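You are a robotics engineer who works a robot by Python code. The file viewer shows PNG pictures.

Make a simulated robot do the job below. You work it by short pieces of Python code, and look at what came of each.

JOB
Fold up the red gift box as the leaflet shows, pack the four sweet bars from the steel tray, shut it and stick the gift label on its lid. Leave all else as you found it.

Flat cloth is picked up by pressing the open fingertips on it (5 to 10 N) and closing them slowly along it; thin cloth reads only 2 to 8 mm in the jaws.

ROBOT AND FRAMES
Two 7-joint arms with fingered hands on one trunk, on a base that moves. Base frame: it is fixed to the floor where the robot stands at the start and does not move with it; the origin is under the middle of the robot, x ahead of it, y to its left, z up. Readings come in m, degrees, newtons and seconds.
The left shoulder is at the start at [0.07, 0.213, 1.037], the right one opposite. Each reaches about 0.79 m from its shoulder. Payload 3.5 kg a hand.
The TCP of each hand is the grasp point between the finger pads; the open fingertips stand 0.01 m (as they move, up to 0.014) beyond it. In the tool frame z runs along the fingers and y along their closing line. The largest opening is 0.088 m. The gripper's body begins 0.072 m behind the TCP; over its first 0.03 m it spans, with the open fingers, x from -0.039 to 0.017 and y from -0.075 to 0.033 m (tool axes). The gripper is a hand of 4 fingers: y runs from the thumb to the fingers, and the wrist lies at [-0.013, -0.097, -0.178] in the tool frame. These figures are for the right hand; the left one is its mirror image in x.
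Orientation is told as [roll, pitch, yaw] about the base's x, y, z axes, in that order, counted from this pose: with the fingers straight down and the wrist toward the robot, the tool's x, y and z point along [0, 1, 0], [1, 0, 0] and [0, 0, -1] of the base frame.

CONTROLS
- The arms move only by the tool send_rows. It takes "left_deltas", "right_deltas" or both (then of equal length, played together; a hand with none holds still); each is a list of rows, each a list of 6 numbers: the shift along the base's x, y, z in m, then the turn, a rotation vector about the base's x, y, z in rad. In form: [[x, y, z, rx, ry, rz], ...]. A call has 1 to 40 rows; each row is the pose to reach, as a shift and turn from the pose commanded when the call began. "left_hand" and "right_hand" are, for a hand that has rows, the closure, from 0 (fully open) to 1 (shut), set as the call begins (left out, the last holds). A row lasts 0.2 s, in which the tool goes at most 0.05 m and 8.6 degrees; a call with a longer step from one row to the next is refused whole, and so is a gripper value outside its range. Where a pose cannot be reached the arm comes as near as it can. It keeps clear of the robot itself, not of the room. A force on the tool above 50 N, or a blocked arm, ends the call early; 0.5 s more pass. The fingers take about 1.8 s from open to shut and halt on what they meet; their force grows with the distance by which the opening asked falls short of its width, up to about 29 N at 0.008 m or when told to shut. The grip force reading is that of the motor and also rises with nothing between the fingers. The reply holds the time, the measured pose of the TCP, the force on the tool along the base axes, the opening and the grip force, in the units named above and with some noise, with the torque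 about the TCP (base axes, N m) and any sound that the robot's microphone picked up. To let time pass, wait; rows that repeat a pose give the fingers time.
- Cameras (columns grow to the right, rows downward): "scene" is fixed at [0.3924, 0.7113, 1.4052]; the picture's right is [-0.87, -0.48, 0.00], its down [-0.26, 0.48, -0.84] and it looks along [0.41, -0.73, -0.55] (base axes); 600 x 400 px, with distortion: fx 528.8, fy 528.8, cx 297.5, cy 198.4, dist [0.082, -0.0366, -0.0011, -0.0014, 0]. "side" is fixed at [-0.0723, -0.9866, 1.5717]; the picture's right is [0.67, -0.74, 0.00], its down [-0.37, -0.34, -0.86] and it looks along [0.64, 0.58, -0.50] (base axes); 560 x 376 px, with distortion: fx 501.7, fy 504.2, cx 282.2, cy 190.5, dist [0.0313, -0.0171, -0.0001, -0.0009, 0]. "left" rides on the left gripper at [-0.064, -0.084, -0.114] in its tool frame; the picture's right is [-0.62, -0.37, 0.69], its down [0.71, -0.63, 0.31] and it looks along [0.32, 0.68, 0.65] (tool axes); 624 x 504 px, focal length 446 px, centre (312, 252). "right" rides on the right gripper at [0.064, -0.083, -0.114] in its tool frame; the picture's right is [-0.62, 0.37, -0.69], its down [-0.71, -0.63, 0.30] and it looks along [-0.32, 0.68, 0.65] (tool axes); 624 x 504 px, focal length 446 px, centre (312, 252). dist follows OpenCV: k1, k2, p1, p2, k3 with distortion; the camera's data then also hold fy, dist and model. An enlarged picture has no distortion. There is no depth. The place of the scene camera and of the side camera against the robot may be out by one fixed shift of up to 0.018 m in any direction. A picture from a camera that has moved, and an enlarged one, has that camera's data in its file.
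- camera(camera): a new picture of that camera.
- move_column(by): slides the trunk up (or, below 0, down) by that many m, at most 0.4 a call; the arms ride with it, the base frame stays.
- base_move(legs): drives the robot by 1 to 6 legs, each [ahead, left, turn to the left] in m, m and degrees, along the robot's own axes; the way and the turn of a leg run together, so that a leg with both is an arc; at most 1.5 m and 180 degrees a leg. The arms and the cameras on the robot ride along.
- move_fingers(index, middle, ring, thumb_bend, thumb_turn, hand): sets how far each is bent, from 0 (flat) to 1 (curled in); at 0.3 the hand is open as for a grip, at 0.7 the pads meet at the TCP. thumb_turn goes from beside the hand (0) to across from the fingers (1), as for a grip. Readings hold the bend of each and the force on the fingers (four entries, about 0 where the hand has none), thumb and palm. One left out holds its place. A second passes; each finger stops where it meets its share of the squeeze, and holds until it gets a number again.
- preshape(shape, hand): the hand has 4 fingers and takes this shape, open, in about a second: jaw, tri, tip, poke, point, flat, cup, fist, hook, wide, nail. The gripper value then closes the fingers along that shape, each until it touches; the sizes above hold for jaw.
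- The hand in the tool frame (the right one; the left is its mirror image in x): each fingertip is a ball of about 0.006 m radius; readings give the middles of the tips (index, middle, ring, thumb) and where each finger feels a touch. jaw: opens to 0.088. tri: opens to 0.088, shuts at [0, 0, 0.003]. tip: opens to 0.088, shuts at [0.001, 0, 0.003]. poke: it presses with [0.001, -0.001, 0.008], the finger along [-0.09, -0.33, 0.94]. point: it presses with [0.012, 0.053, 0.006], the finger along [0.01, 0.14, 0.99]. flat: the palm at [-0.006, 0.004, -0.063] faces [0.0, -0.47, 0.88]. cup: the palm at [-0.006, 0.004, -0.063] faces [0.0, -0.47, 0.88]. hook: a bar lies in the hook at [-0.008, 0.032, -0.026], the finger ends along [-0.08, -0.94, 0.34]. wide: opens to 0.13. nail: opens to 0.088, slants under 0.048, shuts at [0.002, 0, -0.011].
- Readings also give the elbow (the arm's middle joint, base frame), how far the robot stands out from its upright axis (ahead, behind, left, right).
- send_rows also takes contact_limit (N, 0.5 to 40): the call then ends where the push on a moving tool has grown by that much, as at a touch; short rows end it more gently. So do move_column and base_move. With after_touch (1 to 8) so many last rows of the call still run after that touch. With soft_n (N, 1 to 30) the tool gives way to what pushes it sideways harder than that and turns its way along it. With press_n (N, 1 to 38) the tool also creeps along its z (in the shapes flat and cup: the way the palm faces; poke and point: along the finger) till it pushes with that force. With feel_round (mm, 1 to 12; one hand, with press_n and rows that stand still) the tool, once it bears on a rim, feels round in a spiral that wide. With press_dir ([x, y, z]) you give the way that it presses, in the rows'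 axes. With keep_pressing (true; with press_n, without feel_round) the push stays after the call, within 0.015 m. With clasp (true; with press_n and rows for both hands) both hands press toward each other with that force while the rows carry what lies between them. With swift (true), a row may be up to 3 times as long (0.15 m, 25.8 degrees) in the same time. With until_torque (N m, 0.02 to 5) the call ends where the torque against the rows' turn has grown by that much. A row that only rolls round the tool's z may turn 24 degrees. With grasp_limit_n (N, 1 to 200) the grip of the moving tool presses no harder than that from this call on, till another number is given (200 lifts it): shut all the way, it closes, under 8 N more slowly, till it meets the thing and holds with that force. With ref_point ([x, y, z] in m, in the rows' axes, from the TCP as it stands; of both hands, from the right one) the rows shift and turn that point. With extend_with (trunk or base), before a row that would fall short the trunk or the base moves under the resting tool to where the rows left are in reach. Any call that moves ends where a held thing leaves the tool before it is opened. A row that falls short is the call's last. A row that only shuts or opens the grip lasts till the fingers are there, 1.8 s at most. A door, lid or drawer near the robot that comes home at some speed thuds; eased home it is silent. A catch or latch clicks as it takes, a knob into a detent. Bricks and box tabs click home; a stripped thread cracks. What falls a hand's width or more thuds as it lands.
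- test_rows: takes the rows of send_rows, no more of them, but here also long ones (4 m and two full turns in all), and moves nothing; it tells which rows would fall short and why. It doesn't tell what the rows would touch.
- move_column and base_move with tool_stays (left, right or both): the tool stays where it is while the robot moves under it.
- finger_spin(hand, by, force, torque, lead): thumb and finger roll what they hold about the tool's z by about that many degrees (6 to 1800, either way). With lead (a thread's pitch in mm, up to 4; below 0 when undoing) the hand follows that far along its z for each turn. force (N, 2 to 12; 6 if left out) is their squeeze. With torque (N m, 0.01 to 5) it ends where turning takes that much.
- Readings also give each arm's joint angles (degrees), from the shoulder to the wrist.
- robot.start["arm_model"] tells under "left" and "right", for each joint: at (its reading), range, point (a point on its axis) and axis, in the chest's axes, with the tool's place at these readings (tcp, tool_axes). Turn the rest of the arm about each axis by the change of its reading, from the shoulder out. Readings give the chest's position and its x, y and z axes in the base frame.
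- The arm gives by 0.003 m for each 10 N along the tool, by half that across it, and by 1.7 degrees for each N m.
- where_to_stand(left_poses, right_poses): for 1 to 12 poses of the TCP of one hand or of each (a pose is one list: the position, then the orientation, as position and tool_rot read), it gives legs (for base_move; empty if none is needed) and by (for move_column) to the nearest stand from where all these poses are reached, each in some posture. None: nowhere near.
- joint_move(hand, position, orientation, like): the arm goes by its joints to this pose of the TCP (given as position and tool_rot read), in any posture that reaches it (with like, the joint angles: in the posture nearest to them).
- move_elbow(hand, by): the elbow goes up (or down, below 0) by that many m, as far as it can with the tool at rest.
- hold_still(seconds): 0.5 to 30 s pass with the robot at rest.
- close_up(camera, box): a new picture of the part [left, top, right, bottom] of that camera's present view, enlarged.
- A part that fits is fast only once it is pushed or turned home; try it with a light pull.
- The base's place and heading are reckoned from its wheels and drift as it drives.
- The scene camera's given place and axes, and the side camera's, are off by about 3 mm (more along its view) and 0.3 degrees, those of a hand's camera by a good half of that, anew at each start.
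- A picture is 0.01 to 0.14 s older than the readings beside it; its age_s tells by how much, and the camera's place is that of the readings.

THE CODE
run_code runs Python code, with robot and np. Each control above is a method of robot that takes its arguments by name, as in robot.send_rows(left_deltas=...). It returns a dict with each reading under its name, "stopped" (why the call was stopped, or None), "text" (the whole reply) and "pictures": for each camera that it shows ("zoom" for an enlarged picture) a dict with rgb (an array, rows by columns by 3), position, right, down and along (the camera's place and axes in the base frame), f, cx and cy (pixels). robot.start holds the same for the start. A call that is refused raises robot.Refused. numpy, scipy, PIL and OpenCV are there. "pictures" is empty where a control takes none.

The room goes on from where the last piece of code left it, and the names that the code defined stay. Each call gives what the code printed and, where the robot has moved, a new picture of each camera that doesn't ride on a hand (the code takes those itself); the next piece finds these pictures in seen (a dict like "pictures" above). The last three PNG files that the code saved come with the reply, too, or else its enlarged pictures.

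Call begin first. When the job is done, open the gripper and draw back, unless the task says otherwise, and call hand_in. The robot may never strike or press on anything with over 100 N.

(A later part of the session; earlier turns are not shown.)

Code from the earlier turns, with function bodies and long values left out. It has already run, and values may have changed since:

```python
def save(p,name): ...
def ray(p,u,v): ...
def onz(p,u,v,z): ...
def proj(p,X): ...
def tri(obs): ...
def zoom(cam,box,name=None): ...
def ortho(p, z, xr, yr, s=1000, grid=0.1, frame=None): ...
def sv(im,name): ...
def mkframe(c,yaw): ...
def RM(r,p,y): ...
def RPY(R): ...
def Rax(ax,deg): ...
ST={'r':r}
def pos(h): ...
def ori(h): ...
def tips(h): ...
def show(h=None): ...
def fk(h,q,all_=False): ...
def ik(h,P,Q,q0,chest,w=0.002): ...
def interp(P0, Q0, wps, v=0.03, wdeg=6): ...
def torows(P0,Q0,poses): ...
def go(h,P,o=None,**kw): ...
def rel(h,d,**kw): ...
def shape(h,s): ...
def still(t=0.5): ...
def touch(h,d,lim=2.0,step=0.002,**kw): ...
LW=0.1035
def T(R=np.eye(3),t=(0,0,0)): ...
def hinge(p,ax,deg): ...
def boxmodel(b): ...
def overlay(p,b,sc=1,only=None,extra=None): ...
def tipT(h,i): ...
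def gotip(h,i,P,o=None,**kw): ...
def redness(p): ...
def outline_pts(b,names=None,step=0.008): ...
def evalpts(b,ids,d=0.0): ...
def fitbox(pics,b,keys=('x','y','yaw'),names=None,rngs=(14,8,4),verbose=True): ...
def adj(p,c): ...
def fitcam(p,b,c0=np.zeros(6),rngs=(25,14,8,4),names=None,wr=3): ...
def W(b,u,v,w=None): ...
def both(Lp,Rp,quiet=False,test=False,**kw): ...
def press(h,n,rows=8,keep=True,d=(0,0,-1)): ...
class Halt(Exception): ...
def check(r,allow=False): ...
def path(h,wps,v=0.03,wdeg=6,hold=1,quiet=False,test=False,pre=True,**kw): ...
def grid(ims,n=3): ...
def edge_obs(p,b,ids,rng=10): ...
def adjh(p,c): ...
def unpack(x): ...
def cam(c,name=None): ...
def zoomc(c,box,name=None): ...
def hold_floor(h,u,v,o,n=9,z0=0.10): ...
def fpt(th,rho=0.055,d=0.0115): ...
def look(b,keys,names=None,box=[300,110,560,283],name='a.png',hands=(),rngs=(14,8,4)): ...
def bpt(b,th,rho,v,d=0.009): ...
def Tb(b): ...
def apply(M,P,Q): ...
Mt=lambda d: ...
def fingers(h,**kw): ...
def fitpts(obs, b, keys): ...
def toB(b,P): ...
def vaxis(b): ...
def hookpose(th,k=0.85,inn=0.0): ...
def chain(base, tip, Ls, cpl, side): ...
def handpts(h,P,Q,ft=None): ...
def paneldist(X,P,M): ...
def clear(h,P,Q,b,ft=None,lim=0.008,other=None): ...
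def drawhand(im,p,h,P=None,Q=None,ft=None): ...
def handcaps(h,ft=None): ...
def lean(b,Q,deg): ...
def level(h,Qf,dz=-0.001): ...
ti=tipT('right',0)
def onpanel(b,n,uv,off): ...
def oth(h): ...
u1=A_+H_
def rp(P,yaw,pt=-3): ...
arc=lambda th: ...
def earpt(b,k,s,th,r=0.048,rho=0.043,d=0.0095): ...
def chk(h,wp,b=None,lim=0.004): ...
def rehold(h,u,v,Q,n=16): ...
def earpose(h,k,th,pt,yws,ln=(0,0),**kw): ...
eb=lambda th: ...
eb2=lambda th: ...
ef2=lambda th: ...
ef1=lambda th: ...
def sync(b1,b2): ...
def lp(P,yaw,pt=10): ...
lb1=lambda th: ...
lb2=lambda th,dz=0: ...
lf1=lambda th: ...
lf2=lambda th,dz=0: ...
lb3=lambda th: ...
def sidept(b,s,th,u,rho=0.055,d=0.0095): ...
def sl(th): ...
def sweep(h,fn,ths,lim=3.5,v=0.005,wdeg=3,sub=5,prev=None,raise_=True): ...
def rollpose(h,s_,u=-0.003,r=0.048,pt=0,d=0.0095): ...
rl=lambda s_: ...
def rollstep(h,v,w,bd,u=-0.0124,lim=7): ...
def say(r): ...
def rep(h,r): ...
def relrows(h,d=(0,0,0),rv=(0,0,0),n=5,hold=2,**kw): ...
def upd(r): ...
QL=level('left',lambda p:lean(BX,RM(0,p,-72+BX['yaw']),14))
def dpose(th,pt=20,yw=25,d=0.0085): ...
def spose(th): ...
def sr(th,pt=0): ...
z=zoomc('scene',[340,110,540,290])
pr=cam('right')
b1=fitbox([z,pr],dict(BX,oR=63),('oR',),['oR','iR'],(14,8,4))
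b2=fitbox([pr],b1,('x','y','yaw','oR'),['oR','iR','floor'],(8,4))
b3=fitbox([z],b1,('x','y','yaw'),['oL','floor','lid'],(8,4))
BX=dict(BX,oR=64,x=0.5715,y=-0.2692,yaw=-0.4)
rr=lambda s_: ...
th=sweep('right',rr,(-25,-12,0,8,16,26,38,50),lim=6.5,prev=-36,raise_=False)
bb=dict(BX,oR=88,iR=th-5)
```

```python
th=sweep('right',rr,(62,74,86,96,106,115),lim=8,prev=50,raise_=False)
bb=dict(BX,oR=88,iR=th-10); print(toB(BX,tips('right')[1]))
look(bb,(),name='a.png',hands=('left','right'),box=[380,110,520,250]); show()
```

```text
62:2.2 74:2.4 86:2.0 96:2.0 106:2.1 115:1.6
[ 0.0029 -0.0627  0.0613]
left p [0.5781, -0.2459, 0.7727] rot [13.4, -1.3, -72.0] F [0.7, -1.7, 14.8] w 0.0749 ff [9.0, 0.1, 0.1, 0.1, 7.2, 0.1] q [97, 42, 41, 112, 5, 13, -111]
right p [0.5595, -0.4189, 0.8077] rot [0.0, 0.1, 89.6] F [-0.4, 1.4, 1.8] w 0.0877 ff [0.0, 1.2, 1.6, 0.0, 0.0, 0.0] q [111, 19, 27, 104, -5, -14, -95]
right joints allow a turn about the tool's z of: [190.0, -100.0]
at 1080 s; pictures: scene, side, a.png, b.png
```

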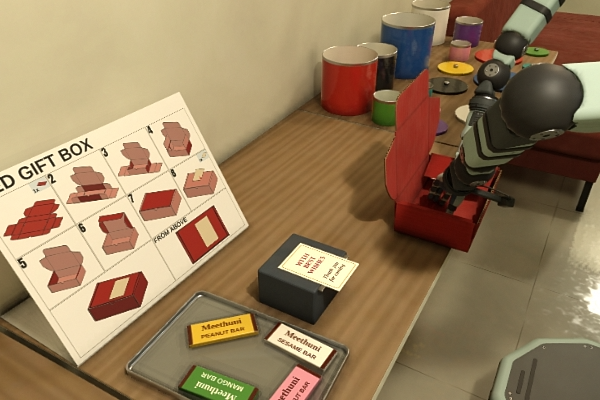

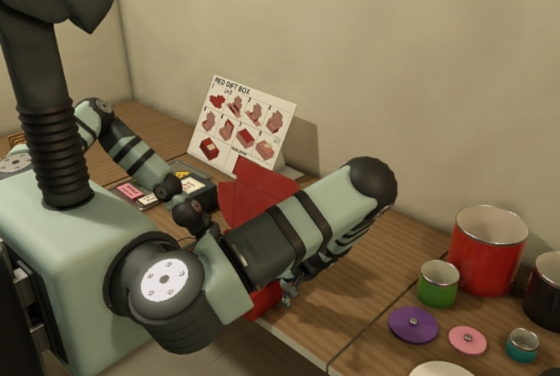

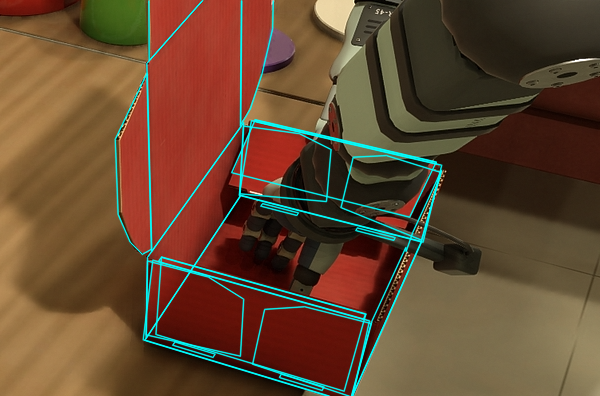

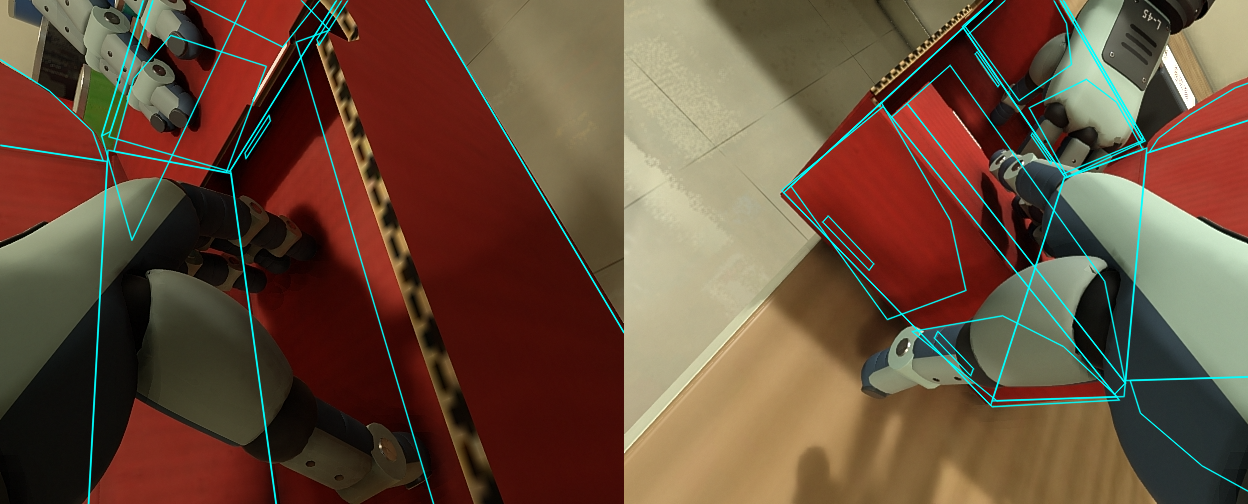

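```python
for st in [(0.142,0.054,0.075),(0.133,0.060,0.15),(0.122,0.063,0.225),(0.112,0.065,0.3),(0.110,0.052,0.36),(0.110,0.041,0.45),(0.110,0.032,0.54),(0.110,0.027,0.62)]: rollstep('right',*st)
show()
zoomc('left',[100,20,340,214],'a.png'); cam('right','b.png');
```

```text
0.075 tcp [-0.143   0.0547] mid [-0.0603  0.0643] th [-0.161   0.0494] [0.0, 0.8, 0.1, 0.0, 0.0, 0.0] [0.0, 1.4, 0.0, 0.1, 0.1, 0.0] []
0.15 tcp [-0.1331  0.0588] mid [-0.0639  0.0609] th [-0.1503  0.0546] [0.0, 0.6, 0.0, 0.0, 0.0, 0.1] [0.2, 2.2, 0.0, 0.0, 0.0, 0.0] []
0.225 tcp [-0.123   0.0628] mid [-0.0618  0.063 ] th [-0.1304  0.0613] [0.5, 0.1, 0.1, 0.0, 0.0, 0.0] [1.0, 1.0, 0.0, 0.1, 0.0, 0.0] []
0.3 tcp [-0.1132  0.065 ] mid [-0.0664  0.0623] th [-0.1198  0.0625] [0.8, 0.1, 0.1, 0.1, 1.3, 0.0] [1.7, 0.1, 0.0, 0.1, 4.1, 0.0] []
left p [0.5781, -0.246, 0.7727] rot [13.4, -1.3, -72.1] F [0.0, 0.2, 17.0] w 0.0749 ff [10.6, 0.0, 0.1, 0.0, 6.2, 0.0] q [97, 42, 41, 112, 5, 13, -111]
right p [0.5611, -0.382, 0.821] rot [-0.3, 0.0, 89.6] F [1.6, -2.8, 0.1] w 0.0444 ff [0.0, 1.1, 0.1, 0.1, 3.3, 0.0] q [112, 14, 30, 103, -4, -13, -90]
STOPPED stopped in row 4 (right hand): the force on the tool changed by as much as was asked; the commanded pose now lies on the row's line, as far along as the tool got
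right joints allow a turn about the tool's z of: [150.0, -100.0] | stopped in row 4 (right hand): the force on the tool changed by as much as was asked; the commanded pose now lies on the row's line, as far along as the tool got
Traceback (most recent call last):
  File "code129", line 1, in <module>
    for st in [(0.142,0.054,0.075),(0.133,0.060,0.15),(0.122,0.063,0.225),(0.112,0.065,0.3),(0.110,0.052,0.36),(0.110,0.041,0.45),(0.110,0.032,0.54),(0.110,0.027,0.62)]: rollstep('right',*st)
                                                                                                                                                                          ~~~~~~~~^^^^^^^^^^^^^
  File "code95", line 5, in rollstep
    if r['stopped']: show(); raise Halt('touch')
                             ^^^^^^^^^^^^^^^^^^^
Halt: touch
at 1095 s; pictures: scene, side
```

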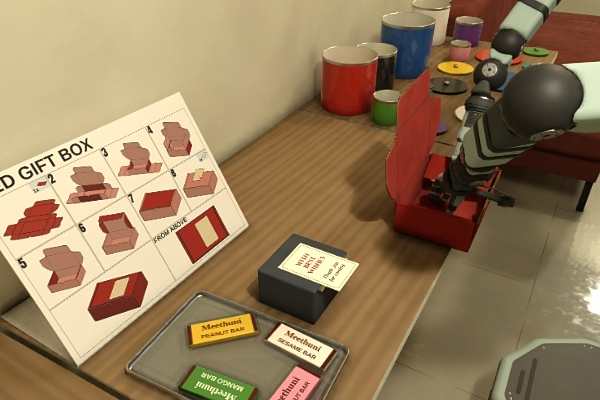

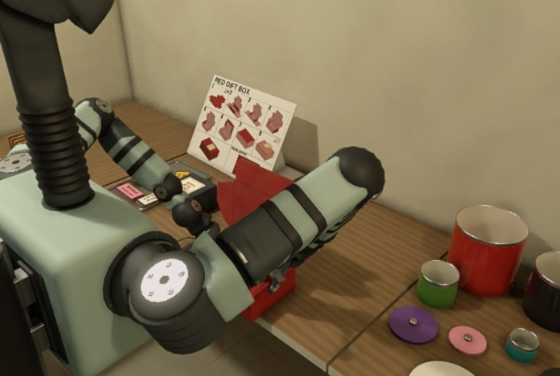

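```python
print(ST['r']['right_bend'],ST['r']['right_fingertips'],ST['r'].get('right_touch'))
for st in [(0.114,0.052,0.36),(0.113,0.041,0.45),(0.112,0.032,0.54),(0.111,0.027,0.62)]: rollstep('right',*st)
show()
zoomc('left',[100,20,340,214],'a.png'); cam('right','b.png');
```

```text
[0.29, 0.29, 0.3, 0.65, 1.0] [[0.0039, 0.0534, 0.0009], [-0.0098, 0.0515, 0.0032], [-0.0233, 0.0507, -0.0002], [0.0016, -0.0075, -0.0002]] [None, [-0.009, 0.0488, 0.008], None, [0.0021, -0.0024, 0.0013]]
left p [0.5782, -0.2458, 0.7728] rot [13.4, -1.5, -71.9] F [0.2, 1.5, 16.0] w 0.0758 ff [11.3, 0.1, 0.0, 0.0, 5.0, 0.0] q [97, 42, 41, 112, 5, 13, -112]
right p [0.5602, -0.3855, 0.8163] rot [-0.1, 0.2, 89.2] F [0.4, -4.0, 2.5] w 0.0377 ff [0.1, 1.8, 0.0, 0.0, 5.2, 0.1] q [111, 14, 30, 103, -4, -12, -90]
STOPPED stopped in row 4 (right hand): the force on the tool changed by as much as was asked; the commanded pose now lies on the row's line, as far along as the tool got
right joints allow a turn about the tool's z of: [150.0, -100.0] | stopped in row 4 (right hand): the force on the tool changed by as much as was asked; the commanded pose now lies on the row's line, as far along as the tool got
Traceback (most recent call last):
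  File "code130", line 2, in <module>
    for st in [(0.114,0.052,0.36),(0.113,0.041,0.45),(0.112,0.032,0.54),(0.111,0.027,0.62)]: rollstep('right',*st)
                                                                                             ~~~~~~~~^^^^^^^^^^^^^
  File "code95", line 5, in rollstep
    if r['stopped']: show(); raise Halt('touch')
                             ^^^^^^^^^^^^^^^^^^^
Halt: touch
at 1099 s; pictures: scene, side
```

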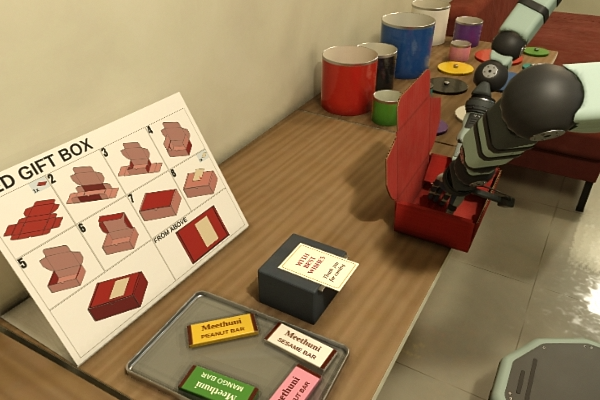

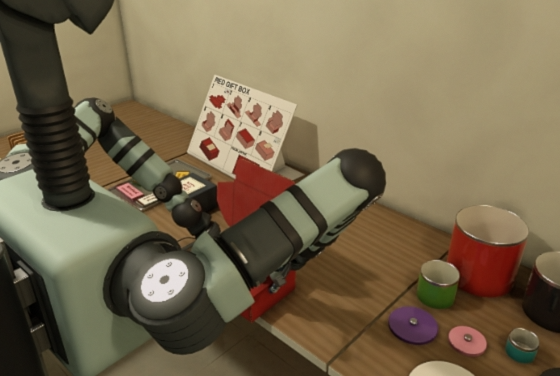

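```python
print(ST['r']['right_bend'],ST['r']['right_fingertips'],ST['r'].get('right_touch'))
r=fingers('right',thumb_bend=0.62); rep('right',r); print(r['right_bend'],r['right_fingertips'])
zoomc('left',[100,20,340,214],'a.png'); cam('right','b.png');
```

```text
[0.3, 0.3, 0.3, 0.78, 1.0] [[0.005, 0.0495, 0.0017], [-0.0093, 0.0484, 0.005], [-0.0233, 0.0507, -0.0002], [0.0002, -0.0033, -0.001]] [None, [-0.0091, 0.0461, 0.008], None, [0.0004, 0.0032, -0.0009]]
[[-0.0684, 0.0535], [-0.0637, 0.054], [-0.063, 0.0571], [-0.138, 0.0568]] [1.2, 0.1, 0.1, 0.1, 0.1, 0.0] [-1.1, 1.6, 1.2] []
[0.32, 0.3, 0.3, 0.5, 1.0] [[0.0049, 0.0452, 0.0033], [-0.0086, 0.0499, 0.0028], [-0.0233, 0.0507, -0.0002], [-0.0007, -0.0244, 0.0003]]
at 1102 s; pictures: scene, side, a.png, b.png
```

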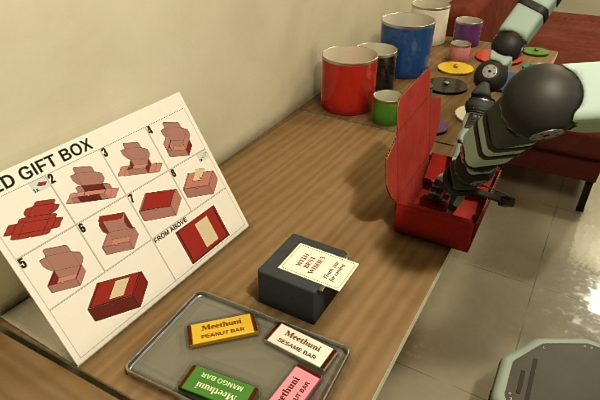

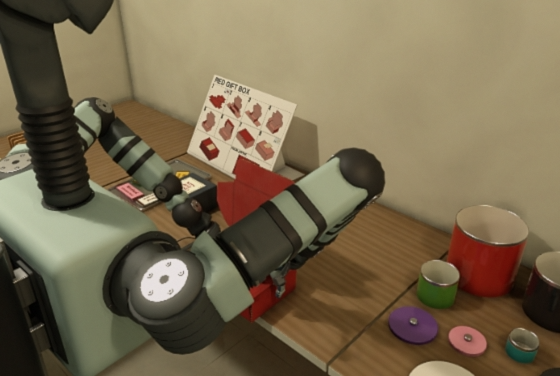

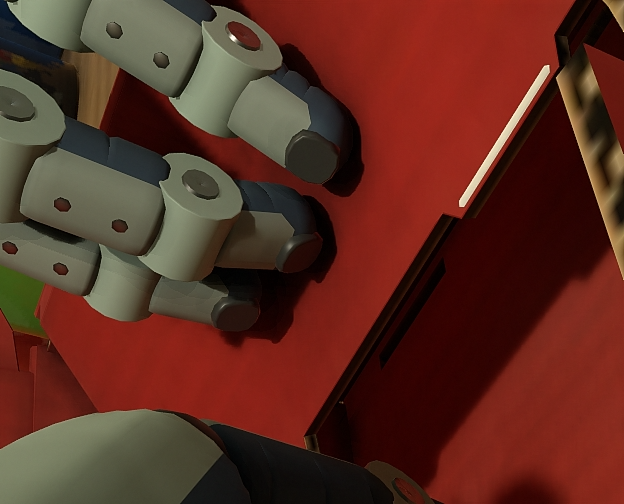

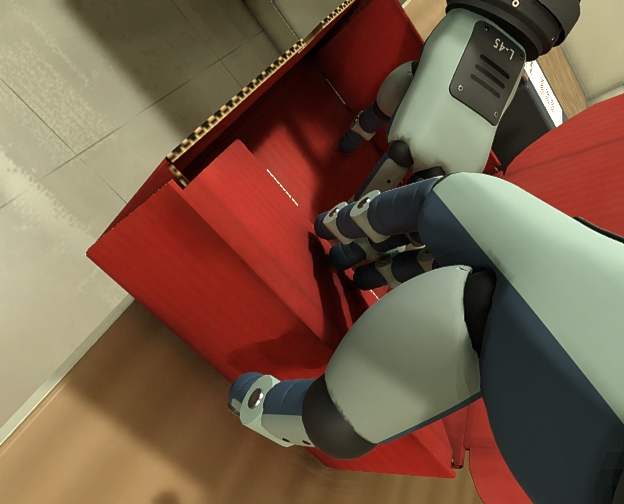

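```python
r=still(0.8); print(r['right_bend'],r['right_fingertips'][3])
for st in [(0.112,0.052,0.36),(0.111,0.041,0.45),(0.111,0.032,0.54)]: rollstep('right',*st)
print(ST['r']['right_bend']); show()
zoomc('left',[100,20,340,214],'a.png'); cam('right','b.png');
```

```text
[0.3, 0.29, 0.3, 0.6, 1.0] [-0.0007, -0.0244, 0.0003]
0.36 tcp [-0.1119  0.0538] mid [-0.0658  0.0524] th [-0.1363  0.0535] [0.9, 0.0, 0.1, 0.1, 0.1, 0.1] [0.0, 0.1, 0.1, 0.0, 0.1, 0.1] []
0.45 tcp [-0.1104  0.0396] mid [-0.0702  0.0349] th [-0.1321  0.0378] [0.1, 0.9, 1.1, 0.0, 0.0, 0.0] [0.5, 0.0, 1.4, 0.0, 0.1, 0.1] []
0.54 tcp [-0.11    0.0324] mid [-0.0877  0.0279] th [-0.1317  0.0306] [0.2, 0.6, 1.0, 0.0, 0.0, 0.0] [0.4, 2.0, 1.1, 0.0, 0.0, 0.0] []
[0.56, 0.55, 0.57, 0.55, 1.0]
left p [0.5768, -0.2433, 0.7714] rot [13.4, -1.2, -72.0] F [-0.6, -0.8, 15.8] w 0.0757 ff [8.9, 0.0, 0.0, 0.1, 7.3, 0.0] q [97, 42, 41, 112, 6, 14, -111]
right p [0.5561, -0.3791, 0.7924] rot [0.3, 0.1, 89.7] F [-0.2, 4.1, 0.2] w 0.0293 ff [0.4, 2.0, 1.1, 0.0, 0.0, 0.0] q [107, 13, 29, 100, -6, -11, -91]
at 1114 s; pictures: scene, side, a.png, b.png
```

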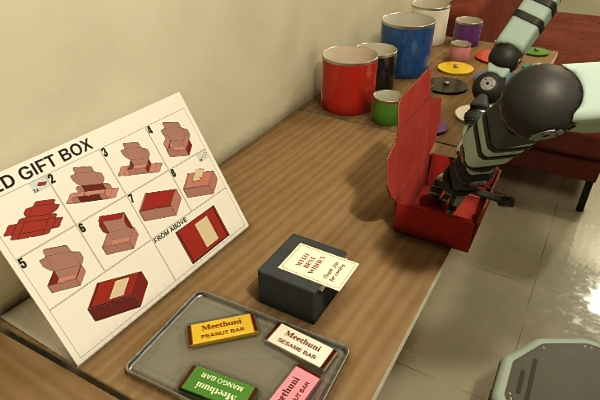

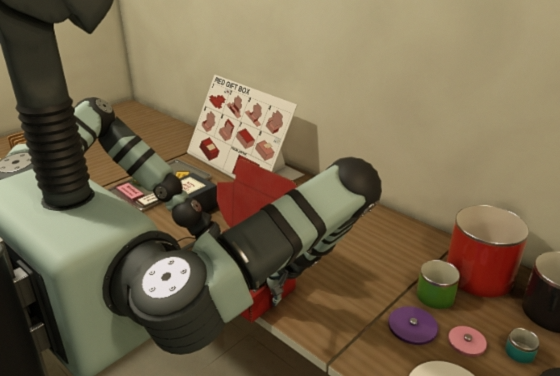

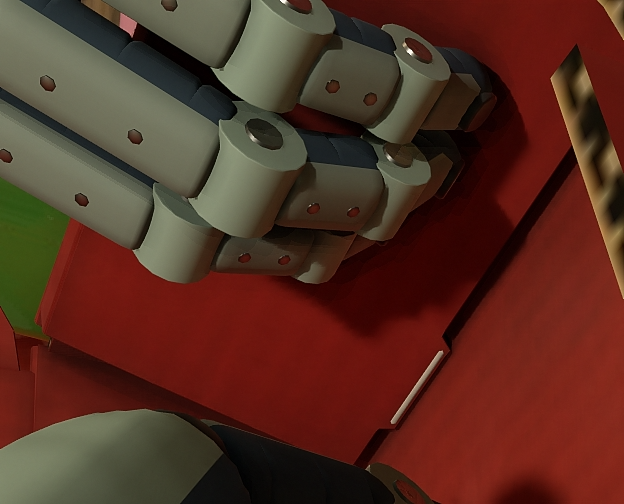

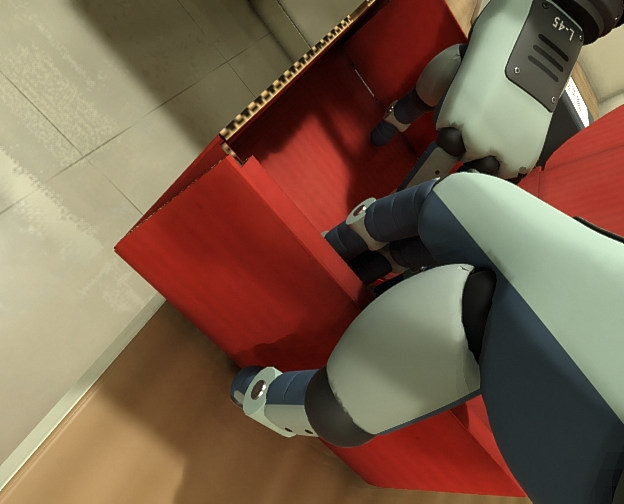

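```python
r=go('right',W(BX,-0.0124,-0.110,0.027),(0,0,90+BX['yaw']),v=0.003,quiet=True,pre=False,contact_limit=8,hold=2); rep('right',r)
for bd,tb in ((0.62,0.68),(0.68,0.70),(0.76,0.74)):
    r=fingers('right',index=bd,middle=bd,ring=bd,thumb_bend=tb); rep('right',r)
r=still(0.5); rep('right',r)
zoomc('left',[180,60,340,189],'a.png'); cam('right','b.png');
```

```text
[[-0.0841, 0.0263], [-0.0877, 0.0267], [-0.087, 0.0299], [-0.1301, 0.0274]] [0.0, 3.1, 1.8, 0.1, 0.0, 0.0] [-1.7, 4.3, 3.9] []
[[-0.0897, 0.0267], [-0.0902, 0.0266], [-0.0898, 0.0313], [-0.1202, 0.0263]] [7.9, 6.1, 5.4, 0.1, 11.8, 0.1] [-1.1, 6.2, 5.3] []
[[-0.0915, 0.0259], [-0.0904, 0.0261], [-0.0917, 0.0295], [-0.12, 0.0271]] [6.7, 8.1, 9.5, 0.0, 18.8, 0.0] [-2.5, 3.3, 8.3] []
[[-0.0936, 0.0236], [-0.0941, 0.0237], [-0.0951, 0.0285], [-0.1198, 0.0253]] [7.6, 9.0, 9.6, 0.1, 21.1, 0.1] [-1.6, 2.1, 5.4] []
[[-0.0939, 0.0235], [-0.0944, 0.0236], [-0.0954, 0.0284], [-0.1192, 0.0251]] [7.6, 8.7, 9.5, 0.0, 20.9, 0.0] [-1.1, 2.8, 6.5] []
at 1121 s; pictures: scene, side, a.png, b.png
```

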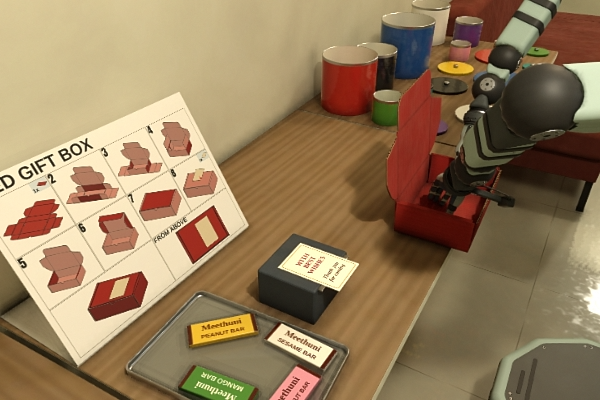

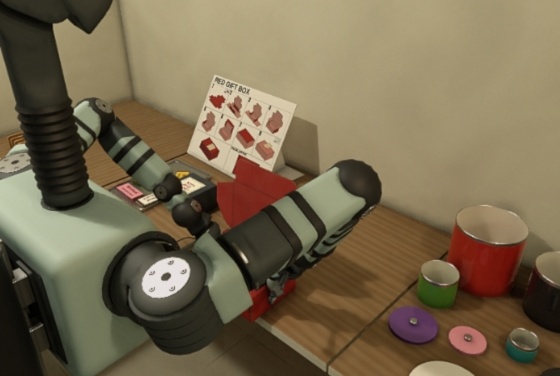

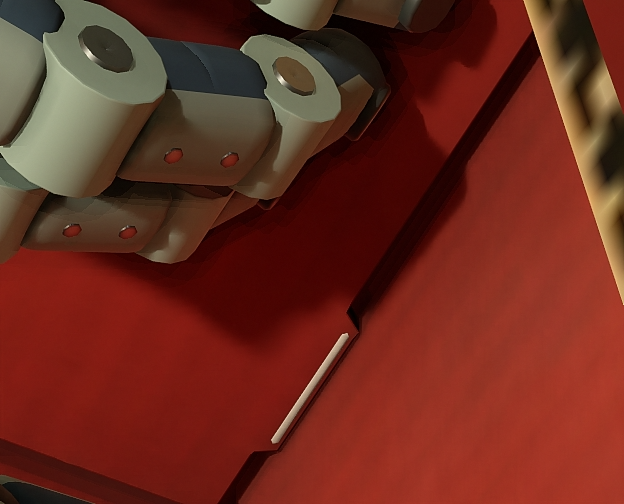

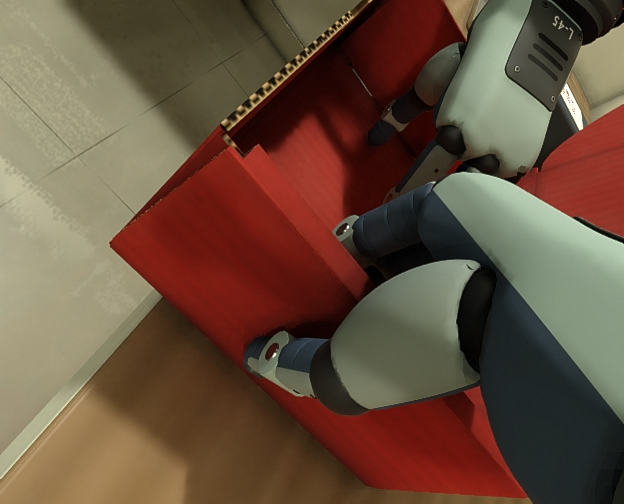

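```python
th_=lambda:(tips('right')[3]-pos('right')).tolist()
r=relrows('right',(0,0,0.002),(4,0,0),ref_point=th_(),grasp_limit_n=200); rep('right',r)
r=fingers('right',index=0.8,middle=0.8,ring=0.8,thumb_bend=0.76); rep('right',r)
z1=zoomc('left',[180,60,340,189])
r=relrows('right',(0,-0.001,0.0005),(4,0,0),ref_point=th_()); rep('right',r)
r=fingers('right',index=0.85,middle=0.85,ring=0.85,thumb_bend=0.78); rep('right',r)
r=still(0.5); rep('right',r)
z=zoomc('left',[180,60,340,189]); sv(np.hstack([z1['rgb'],z['rgb']]),'a.png')
```

```text
[[-0.0979, 0.0248], [-0.097, 0.0242], [-0.098, 0.0286], [-0.1185, 0.0256]] [5.7, 6.2, 7.4, 0.0, 18.9, 0.1] [-1.6, 0.3, 2.0] []
[[-0.1022, 0.0244], [-0.1014, 0.0247], [-0.102, 0.0282], [-0.1179, 0.0232]] [5.5, 4.8, 6.1, 0.0, 13.0, 0.0] [0.7, 3.6, -1.4] []
[[-0.1023, 0.0252], [-0.1016, 0.0255], [-0.1024, 0.029], [-0.118, 0.0231]] [5.5, 5.2, 7.0, 0.0, 12.4, 0.1] [0.2, 4.9, -3.5] []
[[-0.1033, 0.0266], [-0.1032, 0.0268], [-0.104, 0.0301], [-0.1195, 0.0229]] [6.5, 9.1, 8.4, 0.0, 17.4, 0.0] [0.3, 6.0, -4.8] []
[[-0.1035, 0.0266], [-0.1034, 0.0268], [-0.1042, 0.0301], [-0.1197, 0.0229]] [6.4, 8.9, 8.5, 0.0, 17.4, 0.1] [-0.6, 6.3, -5.3] []
at 1130 s; pictures: scene, side, a.png
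```

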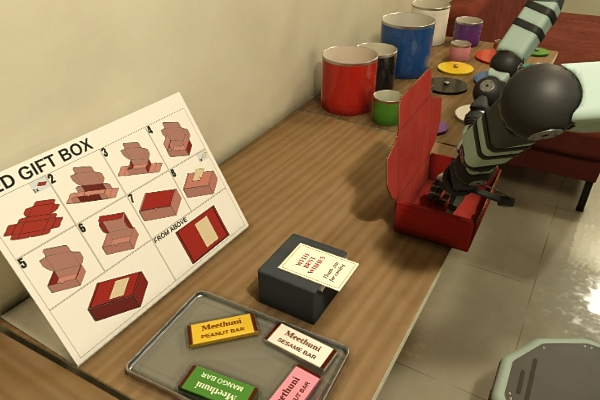

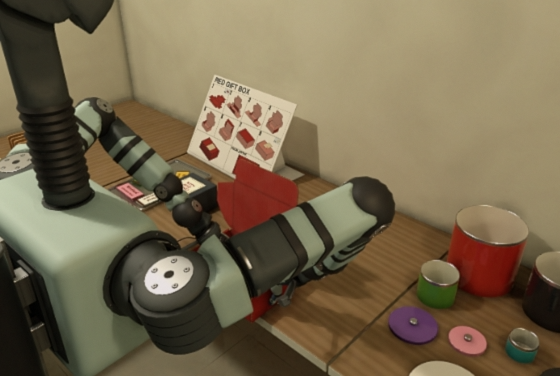

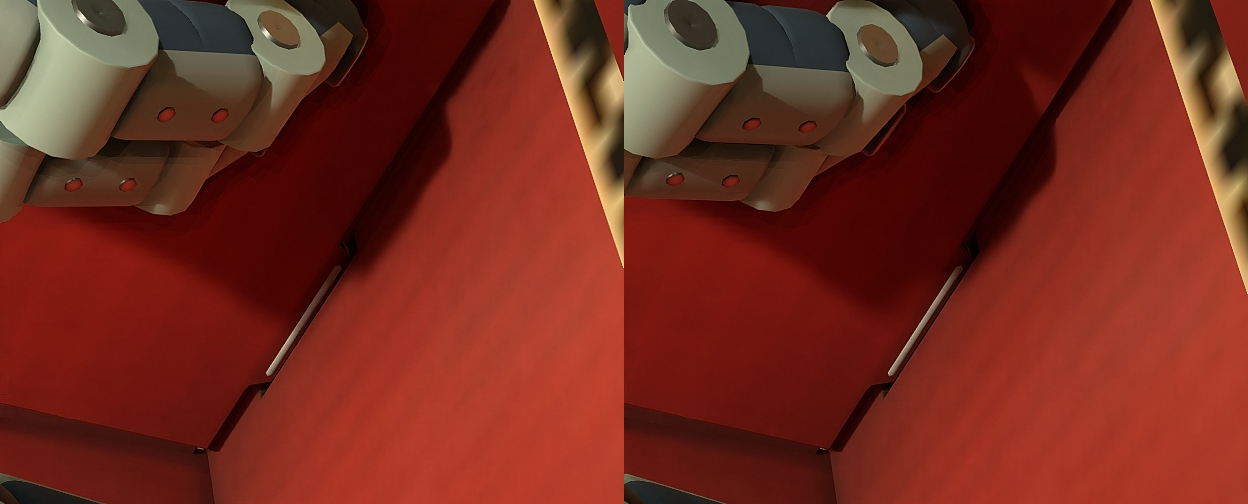

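```python
r=relrows('right',(0,0.001,-0.001),(-5,0,0),ref_point=th_()); rep('right',r)
r=relrows('right',(0,0,-0.002),(-4,0,0),ref_point=th_()); rep('right',r)
z1=zoomc('left',[180,60,340,189])
r=relrows('right',(0,0,-0.003),(-3,0,0),ref_point=th_(),contact_limit=10); rep('right',r)
z2=zoomc('left',[180,60,340,189])
sv(np.hstack([z1['rgb'],z2['rgb']]),'a.png')
```

```text
[[-0.1039, 0.0266], [-0.1033, 0.0283], [-0.104, 0.031], [-0.1188, 0.0246]] [5.3, 8.4, 7.5, 0.1, 17.7, 0.0] [-2.2, 4.3, 0.0] []
[[-0.1027, 0.0249], [-0.1021, 0.0266], [-0.1026, 0.0294], [-0.1187, 0.0239]] [5.6, 8.8, 7.6, 0.1, 17.5, 0.0] [-2.6, 4.0, 3.5] []
[[-0.1046, 0.0256], [-0.1045, 0.0253], [-0.1045, 0.0297], [-0.1203, 0.0238]] [5.6, 9.5, 7.2, 0.0, 18.3, 0.0] [-3.1, 4.0, 10.2] []
at 1137 s; pictures: scene, side, a.png
```

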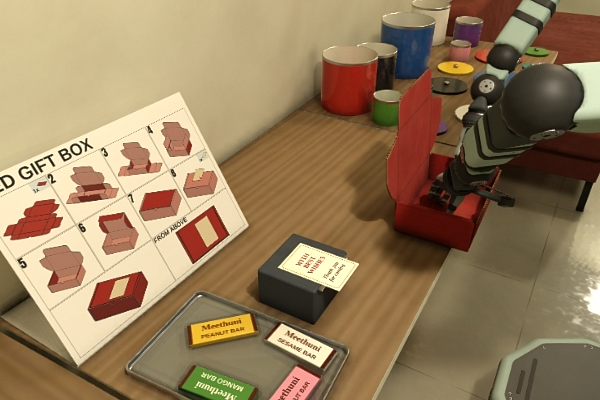

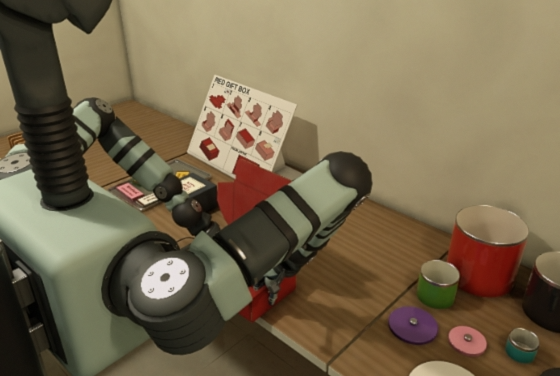

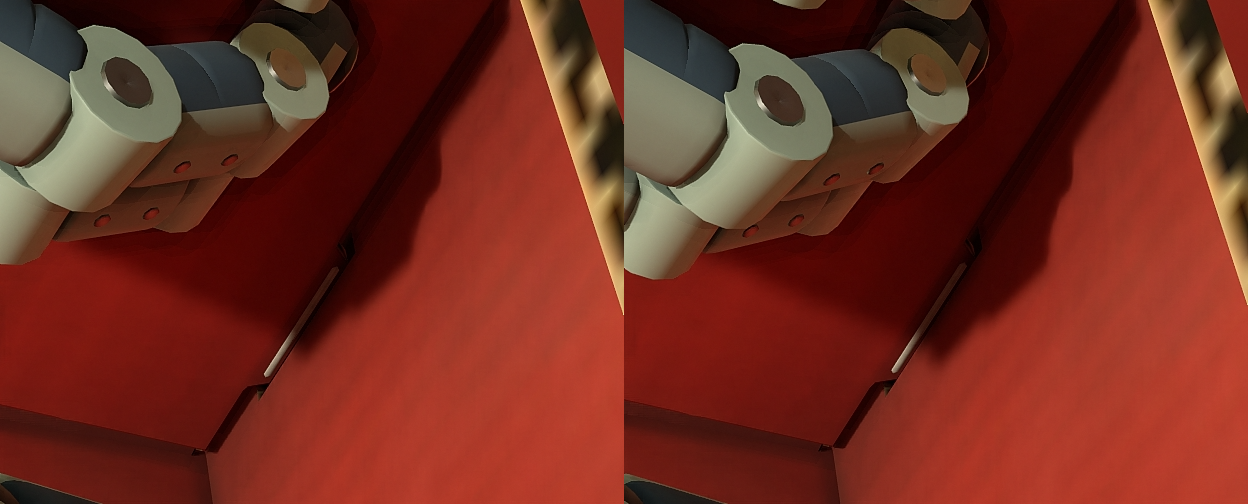

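```python
r=fingers('right',index=0.58,middle=0.58,ring=0.58); rep('right',r)
z1=zoomc('left',[180,60,340,189])
r=still(0.5); rep('right',r)
z2=zoomc('left',[180,60,340,189])
sv(np.hstack([z1['rgb'],z2['rgb']]),'a.png')
```

```text
>>> heard: click, click
[[-0.0921, 0.0163], [-0.0922, 0.0163], [-0.0924, 0.0197], [-0.1236, 0.0178]] [0.0, 0.0, 0.1, 0.1, 0.1, 0.0] [0.1, 0.2, -0.4] ['heard: click, click']
[[-0.0928, 0.0162], [-0.0931, 0.0164], [-0.0924, 0.0196], [-0.1236, 0.0177]] [0.1, 0.0, 0.1, 0.0, 0.1, 0.1] [0.1, -0.1, -0.2] []
at 1141 s; pictures: scene, side, a.png
```

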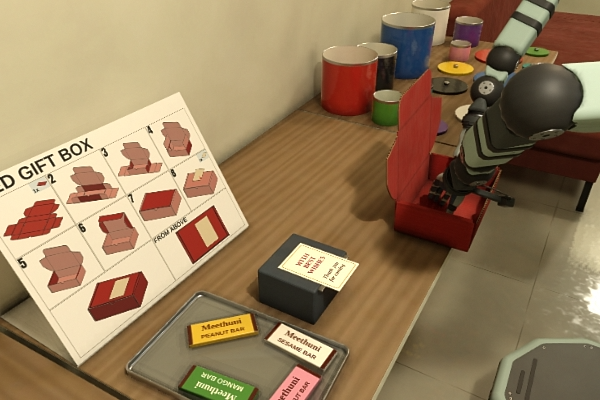

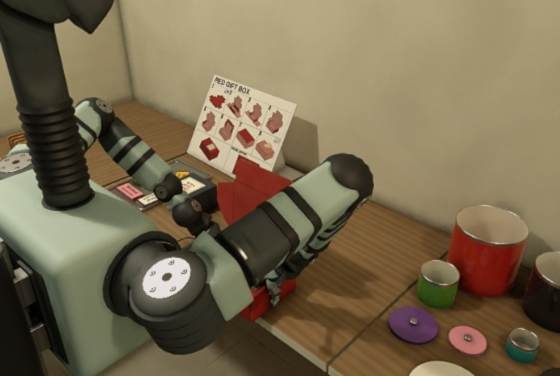

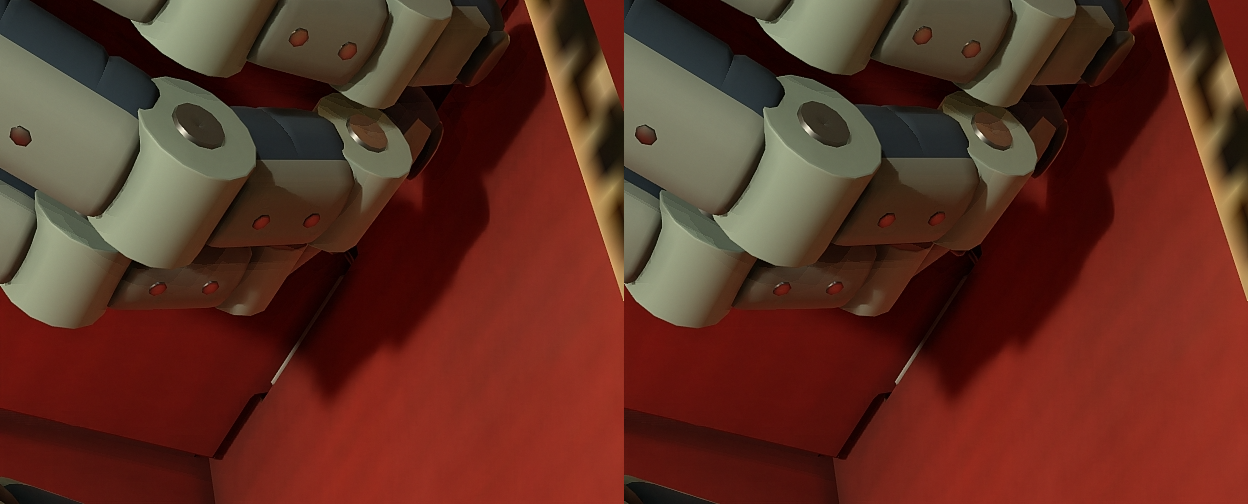

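```python
BX.update(oR=90,iR=180,efR=90,ebR=90,f=88,b=87)
r=fingers('right',index=0.42,middle=0.42,ring=0.42,thumb_bend=0.45); rep('right',r)
rel('right',(0,0,0.085),v=0.008,contact_limit=4)
go('right',W(BX,-0.03,-0.24,0.13),(0,0,70),v=0.02,contact_limit=4)
rel('left',(0,0,0.02),v=0.005,quiet=True)
go('left',W(BX,-0.015,0.027,0.13),None,v=0.015,contact_limit=4)
z=zoomc('scene',[330,50,540,270]); pl=cam('left'); pr=cam('right')
sv(overlay(z,BX),'a.png'); sv(np.hstack([overlay(pl,BX),overlay(pr,BX)]),'b.png'); zoomc('scene',[0,80,270,380],'c.png');
```

```text
[[-0.0767, 0.0145], [-0.0776, 0.0154], [-0.0749, 0.0172], [-0.146, 0.0187]] [0.0, 0.0, 0.0, 0.0, 0.1, 0.0] [0.5, 0.9, 0.2] []
right p [0.5583, -0.3797, 0.8688] rot [-0.3, 3.7, 89.4] F [0.0, 0.6, -0.4] w 0.0559 ff [0.1, 0.0, 0.1, 0.0, 0.0, 0.1] q [121, 13, 32, 107, 1, -15, -84]
right joints allow a turn about the tool's z of: [110.0, -100.0]
right p [0.5385, -0.5098, 0.8877] rot [0.1, 0.3, 70.4] F [0.2, 0.3, 0.2] w 0.0559 ff [0.0, 0.1, 0.0, 0.0, 0.0, 0.1] q [134, 37, 17, 123, 1, -8, -87]
right joints allow a turn about the tool's z of: [280.0, -130.0]
left p [0.5579, -0.242, 0.8894] rot [13.3, -0.5, -71.9] F [-0.7, 0.1, -0.7] w 0.0791 ff [0.0, 0.0, 0.1, 0.0, 0.1, 0.0] q [119, 48, 44, 128, 22, 10, -98]
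left joints allow a turn about the tool's z of: [120.0, -40.0]
at 1162 s; pictures: scene, side, a.png, b.png, c.png
```

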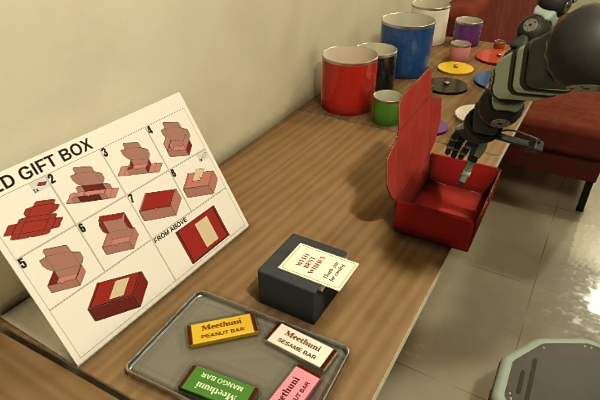

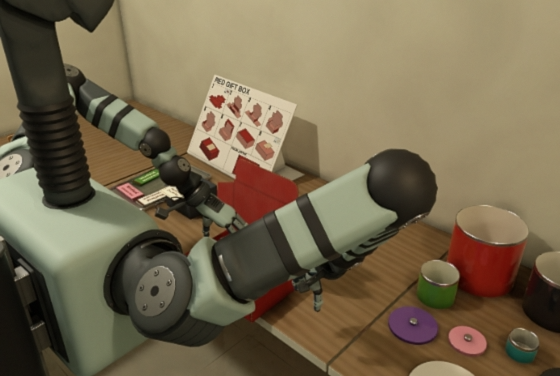

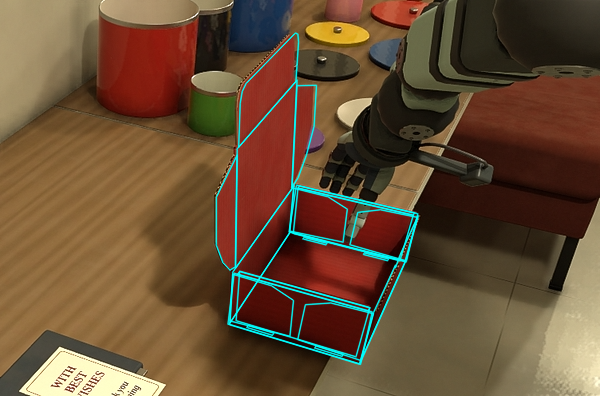

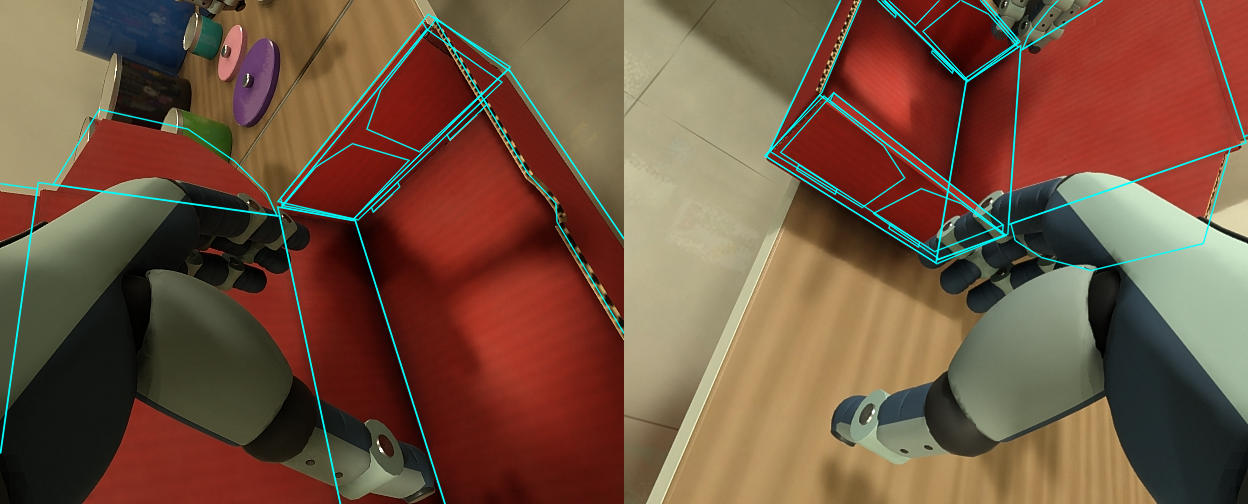

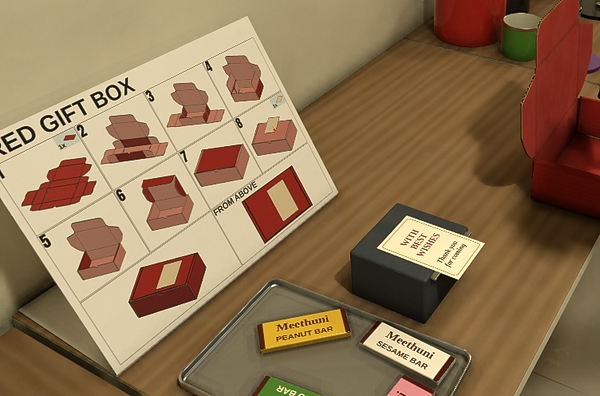

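```python
BX=fitbox([z,pl,pr],BX,('x','y','yaw'),['floor','oL','oR','f'],(6,3))
BX=fitbox([z,pl,pr],BX,('lid','dR','dL','t'),['lid','dR','dL','t'],(6,3))
def flappose(h,th,yws=((0,60,120),(140,105,70)),pt=0,a=0.066,b=0.049,d=0.0085,lid=None):
    s='L' if h=='left' else 'R'; sg=1 if s=='L' else -1
    bb=dict(BX,**{'d'+s:th})
    if lid is not None: bb['lid']=lid
    P=onpanel(bb,'d'+s,(u1+a,sg*(LW+b)),-d); Q=RM(0,pt,-sg*np.interp(th,*yws))
    return P-Q@(ti*[-sg,1,1]),Q,bb
fingers('right',index=0,middle=1,ring=1,thumb_bend=1,thumb_turn=1); still(1.5)
Lh=handpts('left',W(BX,-0.002,0.01,0.01),QL)
for th in (-15,0,20,40,60,80,100,120,130):
    P,Q,bb=flappose('right',th); print(th,np.round(P,3),clear('right',P,Q,bb,other=Lh),'|',clear('left',W(BX,-0.002,0.01,0.014),QL,bb))
path('right',[flappose('right',t)[:2] for t in (-15,0,30,60,90,125)],test=True)
```

```text
fit {'x': 0.5723, 'y': -0.2704, 'yaw': 0.2481} n [53, 33, 72] med 0.91
fit {'lid': -3.5826, 'dR': 7.0009, 'dL': 1.3303, 't': 2.2211} n [64, 15, 4] med 0.45
-15 [ 0.747 -0.463  0.874] indextip-dR:-1 index-dR:5 | thumbtip-floor:2 indextip-floor:3 middletip-floor:4 thumbtip-table:5 indextip-table:6 middletip-table:7
0 [ 0.735 -0.467  0.876] indextip-dR:-1 index-dR:7 | thumbtip-floor:2 indextip-floor:3 middletip-floor:4 thumbtip-table:5 indextip-table:6 middletip-table:7
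20 [ 0.707 -0.48   0.878] indextip-dR:-1 | thumbtip-floor:2 indextip-floor:3 middletip-floor:4 thumbtip-table:5 indextip-table:6 middletip-table:7
40 [ 0.678 -0.485  0.88 ] indextip-dR:-1 | thumbtip-floor:2 indextip-floor:3 middletip-floor:4 thumbtip-table:5 indextip-table:6 middletip-table:7
60 [ 0.651 -0.482  0.881] indextip-dR:-1 | thumbtip-floor:2 indextip-floor:3 middletip-floor:4 thumbtip-table:5 indextip-table:6 middletip-table:7
80 [ 0.626 -0.471  0.882] indextip-dR:-1 | thumbtip-floor:2 indextip-floor:3 middletip-floor:4 thumbtip-table:5 indextip-table:6 middletip-table:7
100 [ 0.606 -0.456  0.882] indextip-dR:-1 | thumbtip-floor:2 indextip-floor:3 middletip-floor:4 thumbtip-table:5 indextip-table:6 middletip-table:7
120 [ 0.593 -0.436  0.882] indextip-dR:-1 | thumbtip-floor:2 indextip-floor:3 middletip-floor:4 thumbtip-table:5 indextip-table:6 middletip-table:7
130 [ 0.596 -0.429  0.882] indextip-dR:-1 | thumbtip-floor:2 indextip-floor:3 middletip-floor:4 thumbtip-table:5 indextip-table:6 middletip-table:7
right hand would fall short: row 11, 12, 13, 14 (row 11: the arm is stretched; short by 0.019 m and 6.0 degrees; another posture of the arm reaches the last pose; with extend_with the robot looks for a place from which the rows are in reach)
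at 1167 s; pictures: scene, side
```

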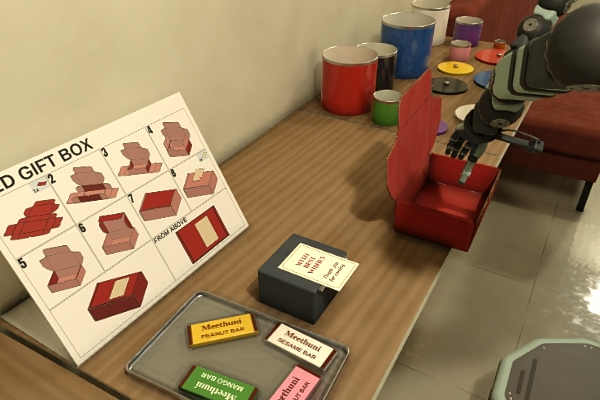

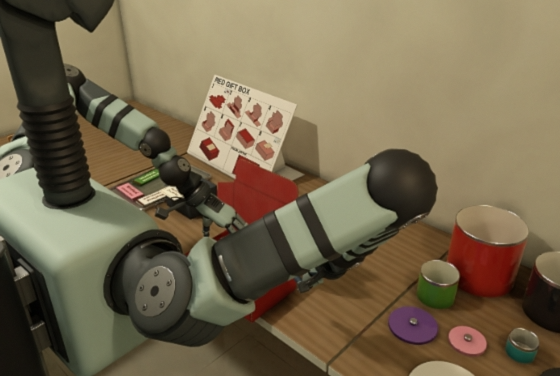

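```python
for y0,pt in ((125,10),(120,15),(115,5),(125,20)):
    yws=((0,60,120),(y0,100,70))
    print(y0,pt,[clear('right',*flappose('right',th,yws,pt),other=Lh) for th in (-15,0,20,60,120)])
    Pa,Qa,_=flappose('right',-20,yws,pt)
    path('right',[(Pa+[-0.05,-0.06,0],Qa),(Pa+[0,-0.04,0],Qa)]+[flappose('right',t,yws,pt)[:2] for t in (-20,0,30,60,90,125)],test=True)
```

```text
125 10 ['indextip-dR:-1 index-dR:1', 'indextip-dR:-1 index-dR:4', 'indextip-dR:-1 index-dR:6', 'indextip-dR:-1', 'indextip-dR:-1']
every row is in reach
120 15 ['indextip-dR:-1 index-dR:0', 'indextip-dR:-1 index-dR:3', 'indextip-dR:-1 index-dR:5', 'indextip-dR:-1 index-dR:8', 'indextip-dR:-1']
every row is in reach
115 5 ['indextip-dR:-1 index-dR:0', 'indextip-dR:-1 index-dR:3', 'indextip-dR:-1 index-dR:5', 'indextip-dR:-1', 'indextip-dR:-1']
every row is in reach
125 20 ['indextip-dR:-1 index-dR:1', 'indextip-dR:-1 index-dR:3', 'indextip-dR:-1 index-dR:4', 'indextip-dR:-1 index-dR:7', 'indextip-dR:-1']
every row is in reach
at 1170 s; pictures: scene, side
```

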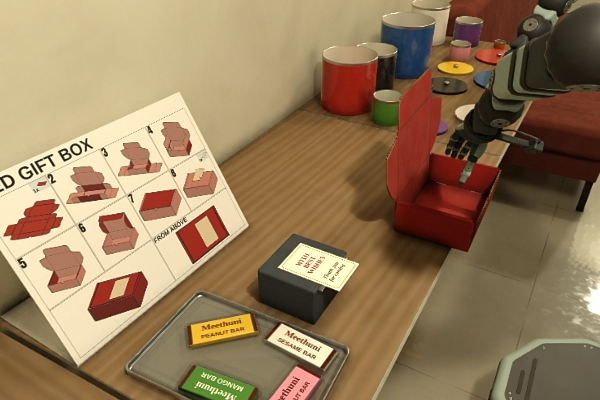

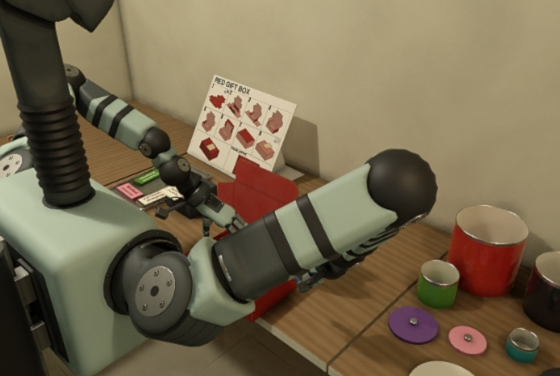

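```python
wp=[(W(BX,-0.018,0.012,0.125),QL),(W(BX,-0.004,0.01,0.05),QL),(W(BX,-0.002,0.01,0.024),QL)]
chk('left',wp,lim=0.008)
r=path('left',wp,v=0.012,wdeg=4,contact_limit=3,quiet=True)
assert not r['stopped']
touch('left',(0,0,-0.018),2.5,step=0.001); press('left',16)
yws=((0,60,120),(125,100,70)); fr=lambda t: flappose('right',t,yws,10)[:2]
Pa,Qa=fr(-15)
wp=[(Pa+[-0.07,-0.06,0.01],RM(0,10,105)),(Pa+[0,-0.045,0],Qa),(Pa,Qa)]
chk('right',wp,lim=0.006)
r=path('right',wp,v=0.02,contact_limit=3)
look(BX,(),name='a.png',hands=('right',),box=[330,50,540,270]);
```

```text
left p [0.57, -0.2631, 0.7697] rot [13.5, -1.2, -72.0] F [-0.6, 2.3, 15.2] w 0.0784 ff [5.4, 3.4, 0.1, 0.0, 6.7, 0.0] q [96, 39, 41, 113, 5, 17, -109]
left joints allow a turn about the tool's z of: [120.0, -120.0]
right p [0.7372, -0.4817, 0.8882] rot [0.0, 9.6, 124.8] F [0.5, 0.0, -0.8] w 0.0368 ff [0.1, 0.1, 0.0, 0.0, 0.0, 0.0] q [90, -2, 23, 15, 0, -89, -120]
right joints allow a turn about the tool's z of: [190.0, 0.0]
at 1194 s; pictures: scene, side, a.png, b.png
```

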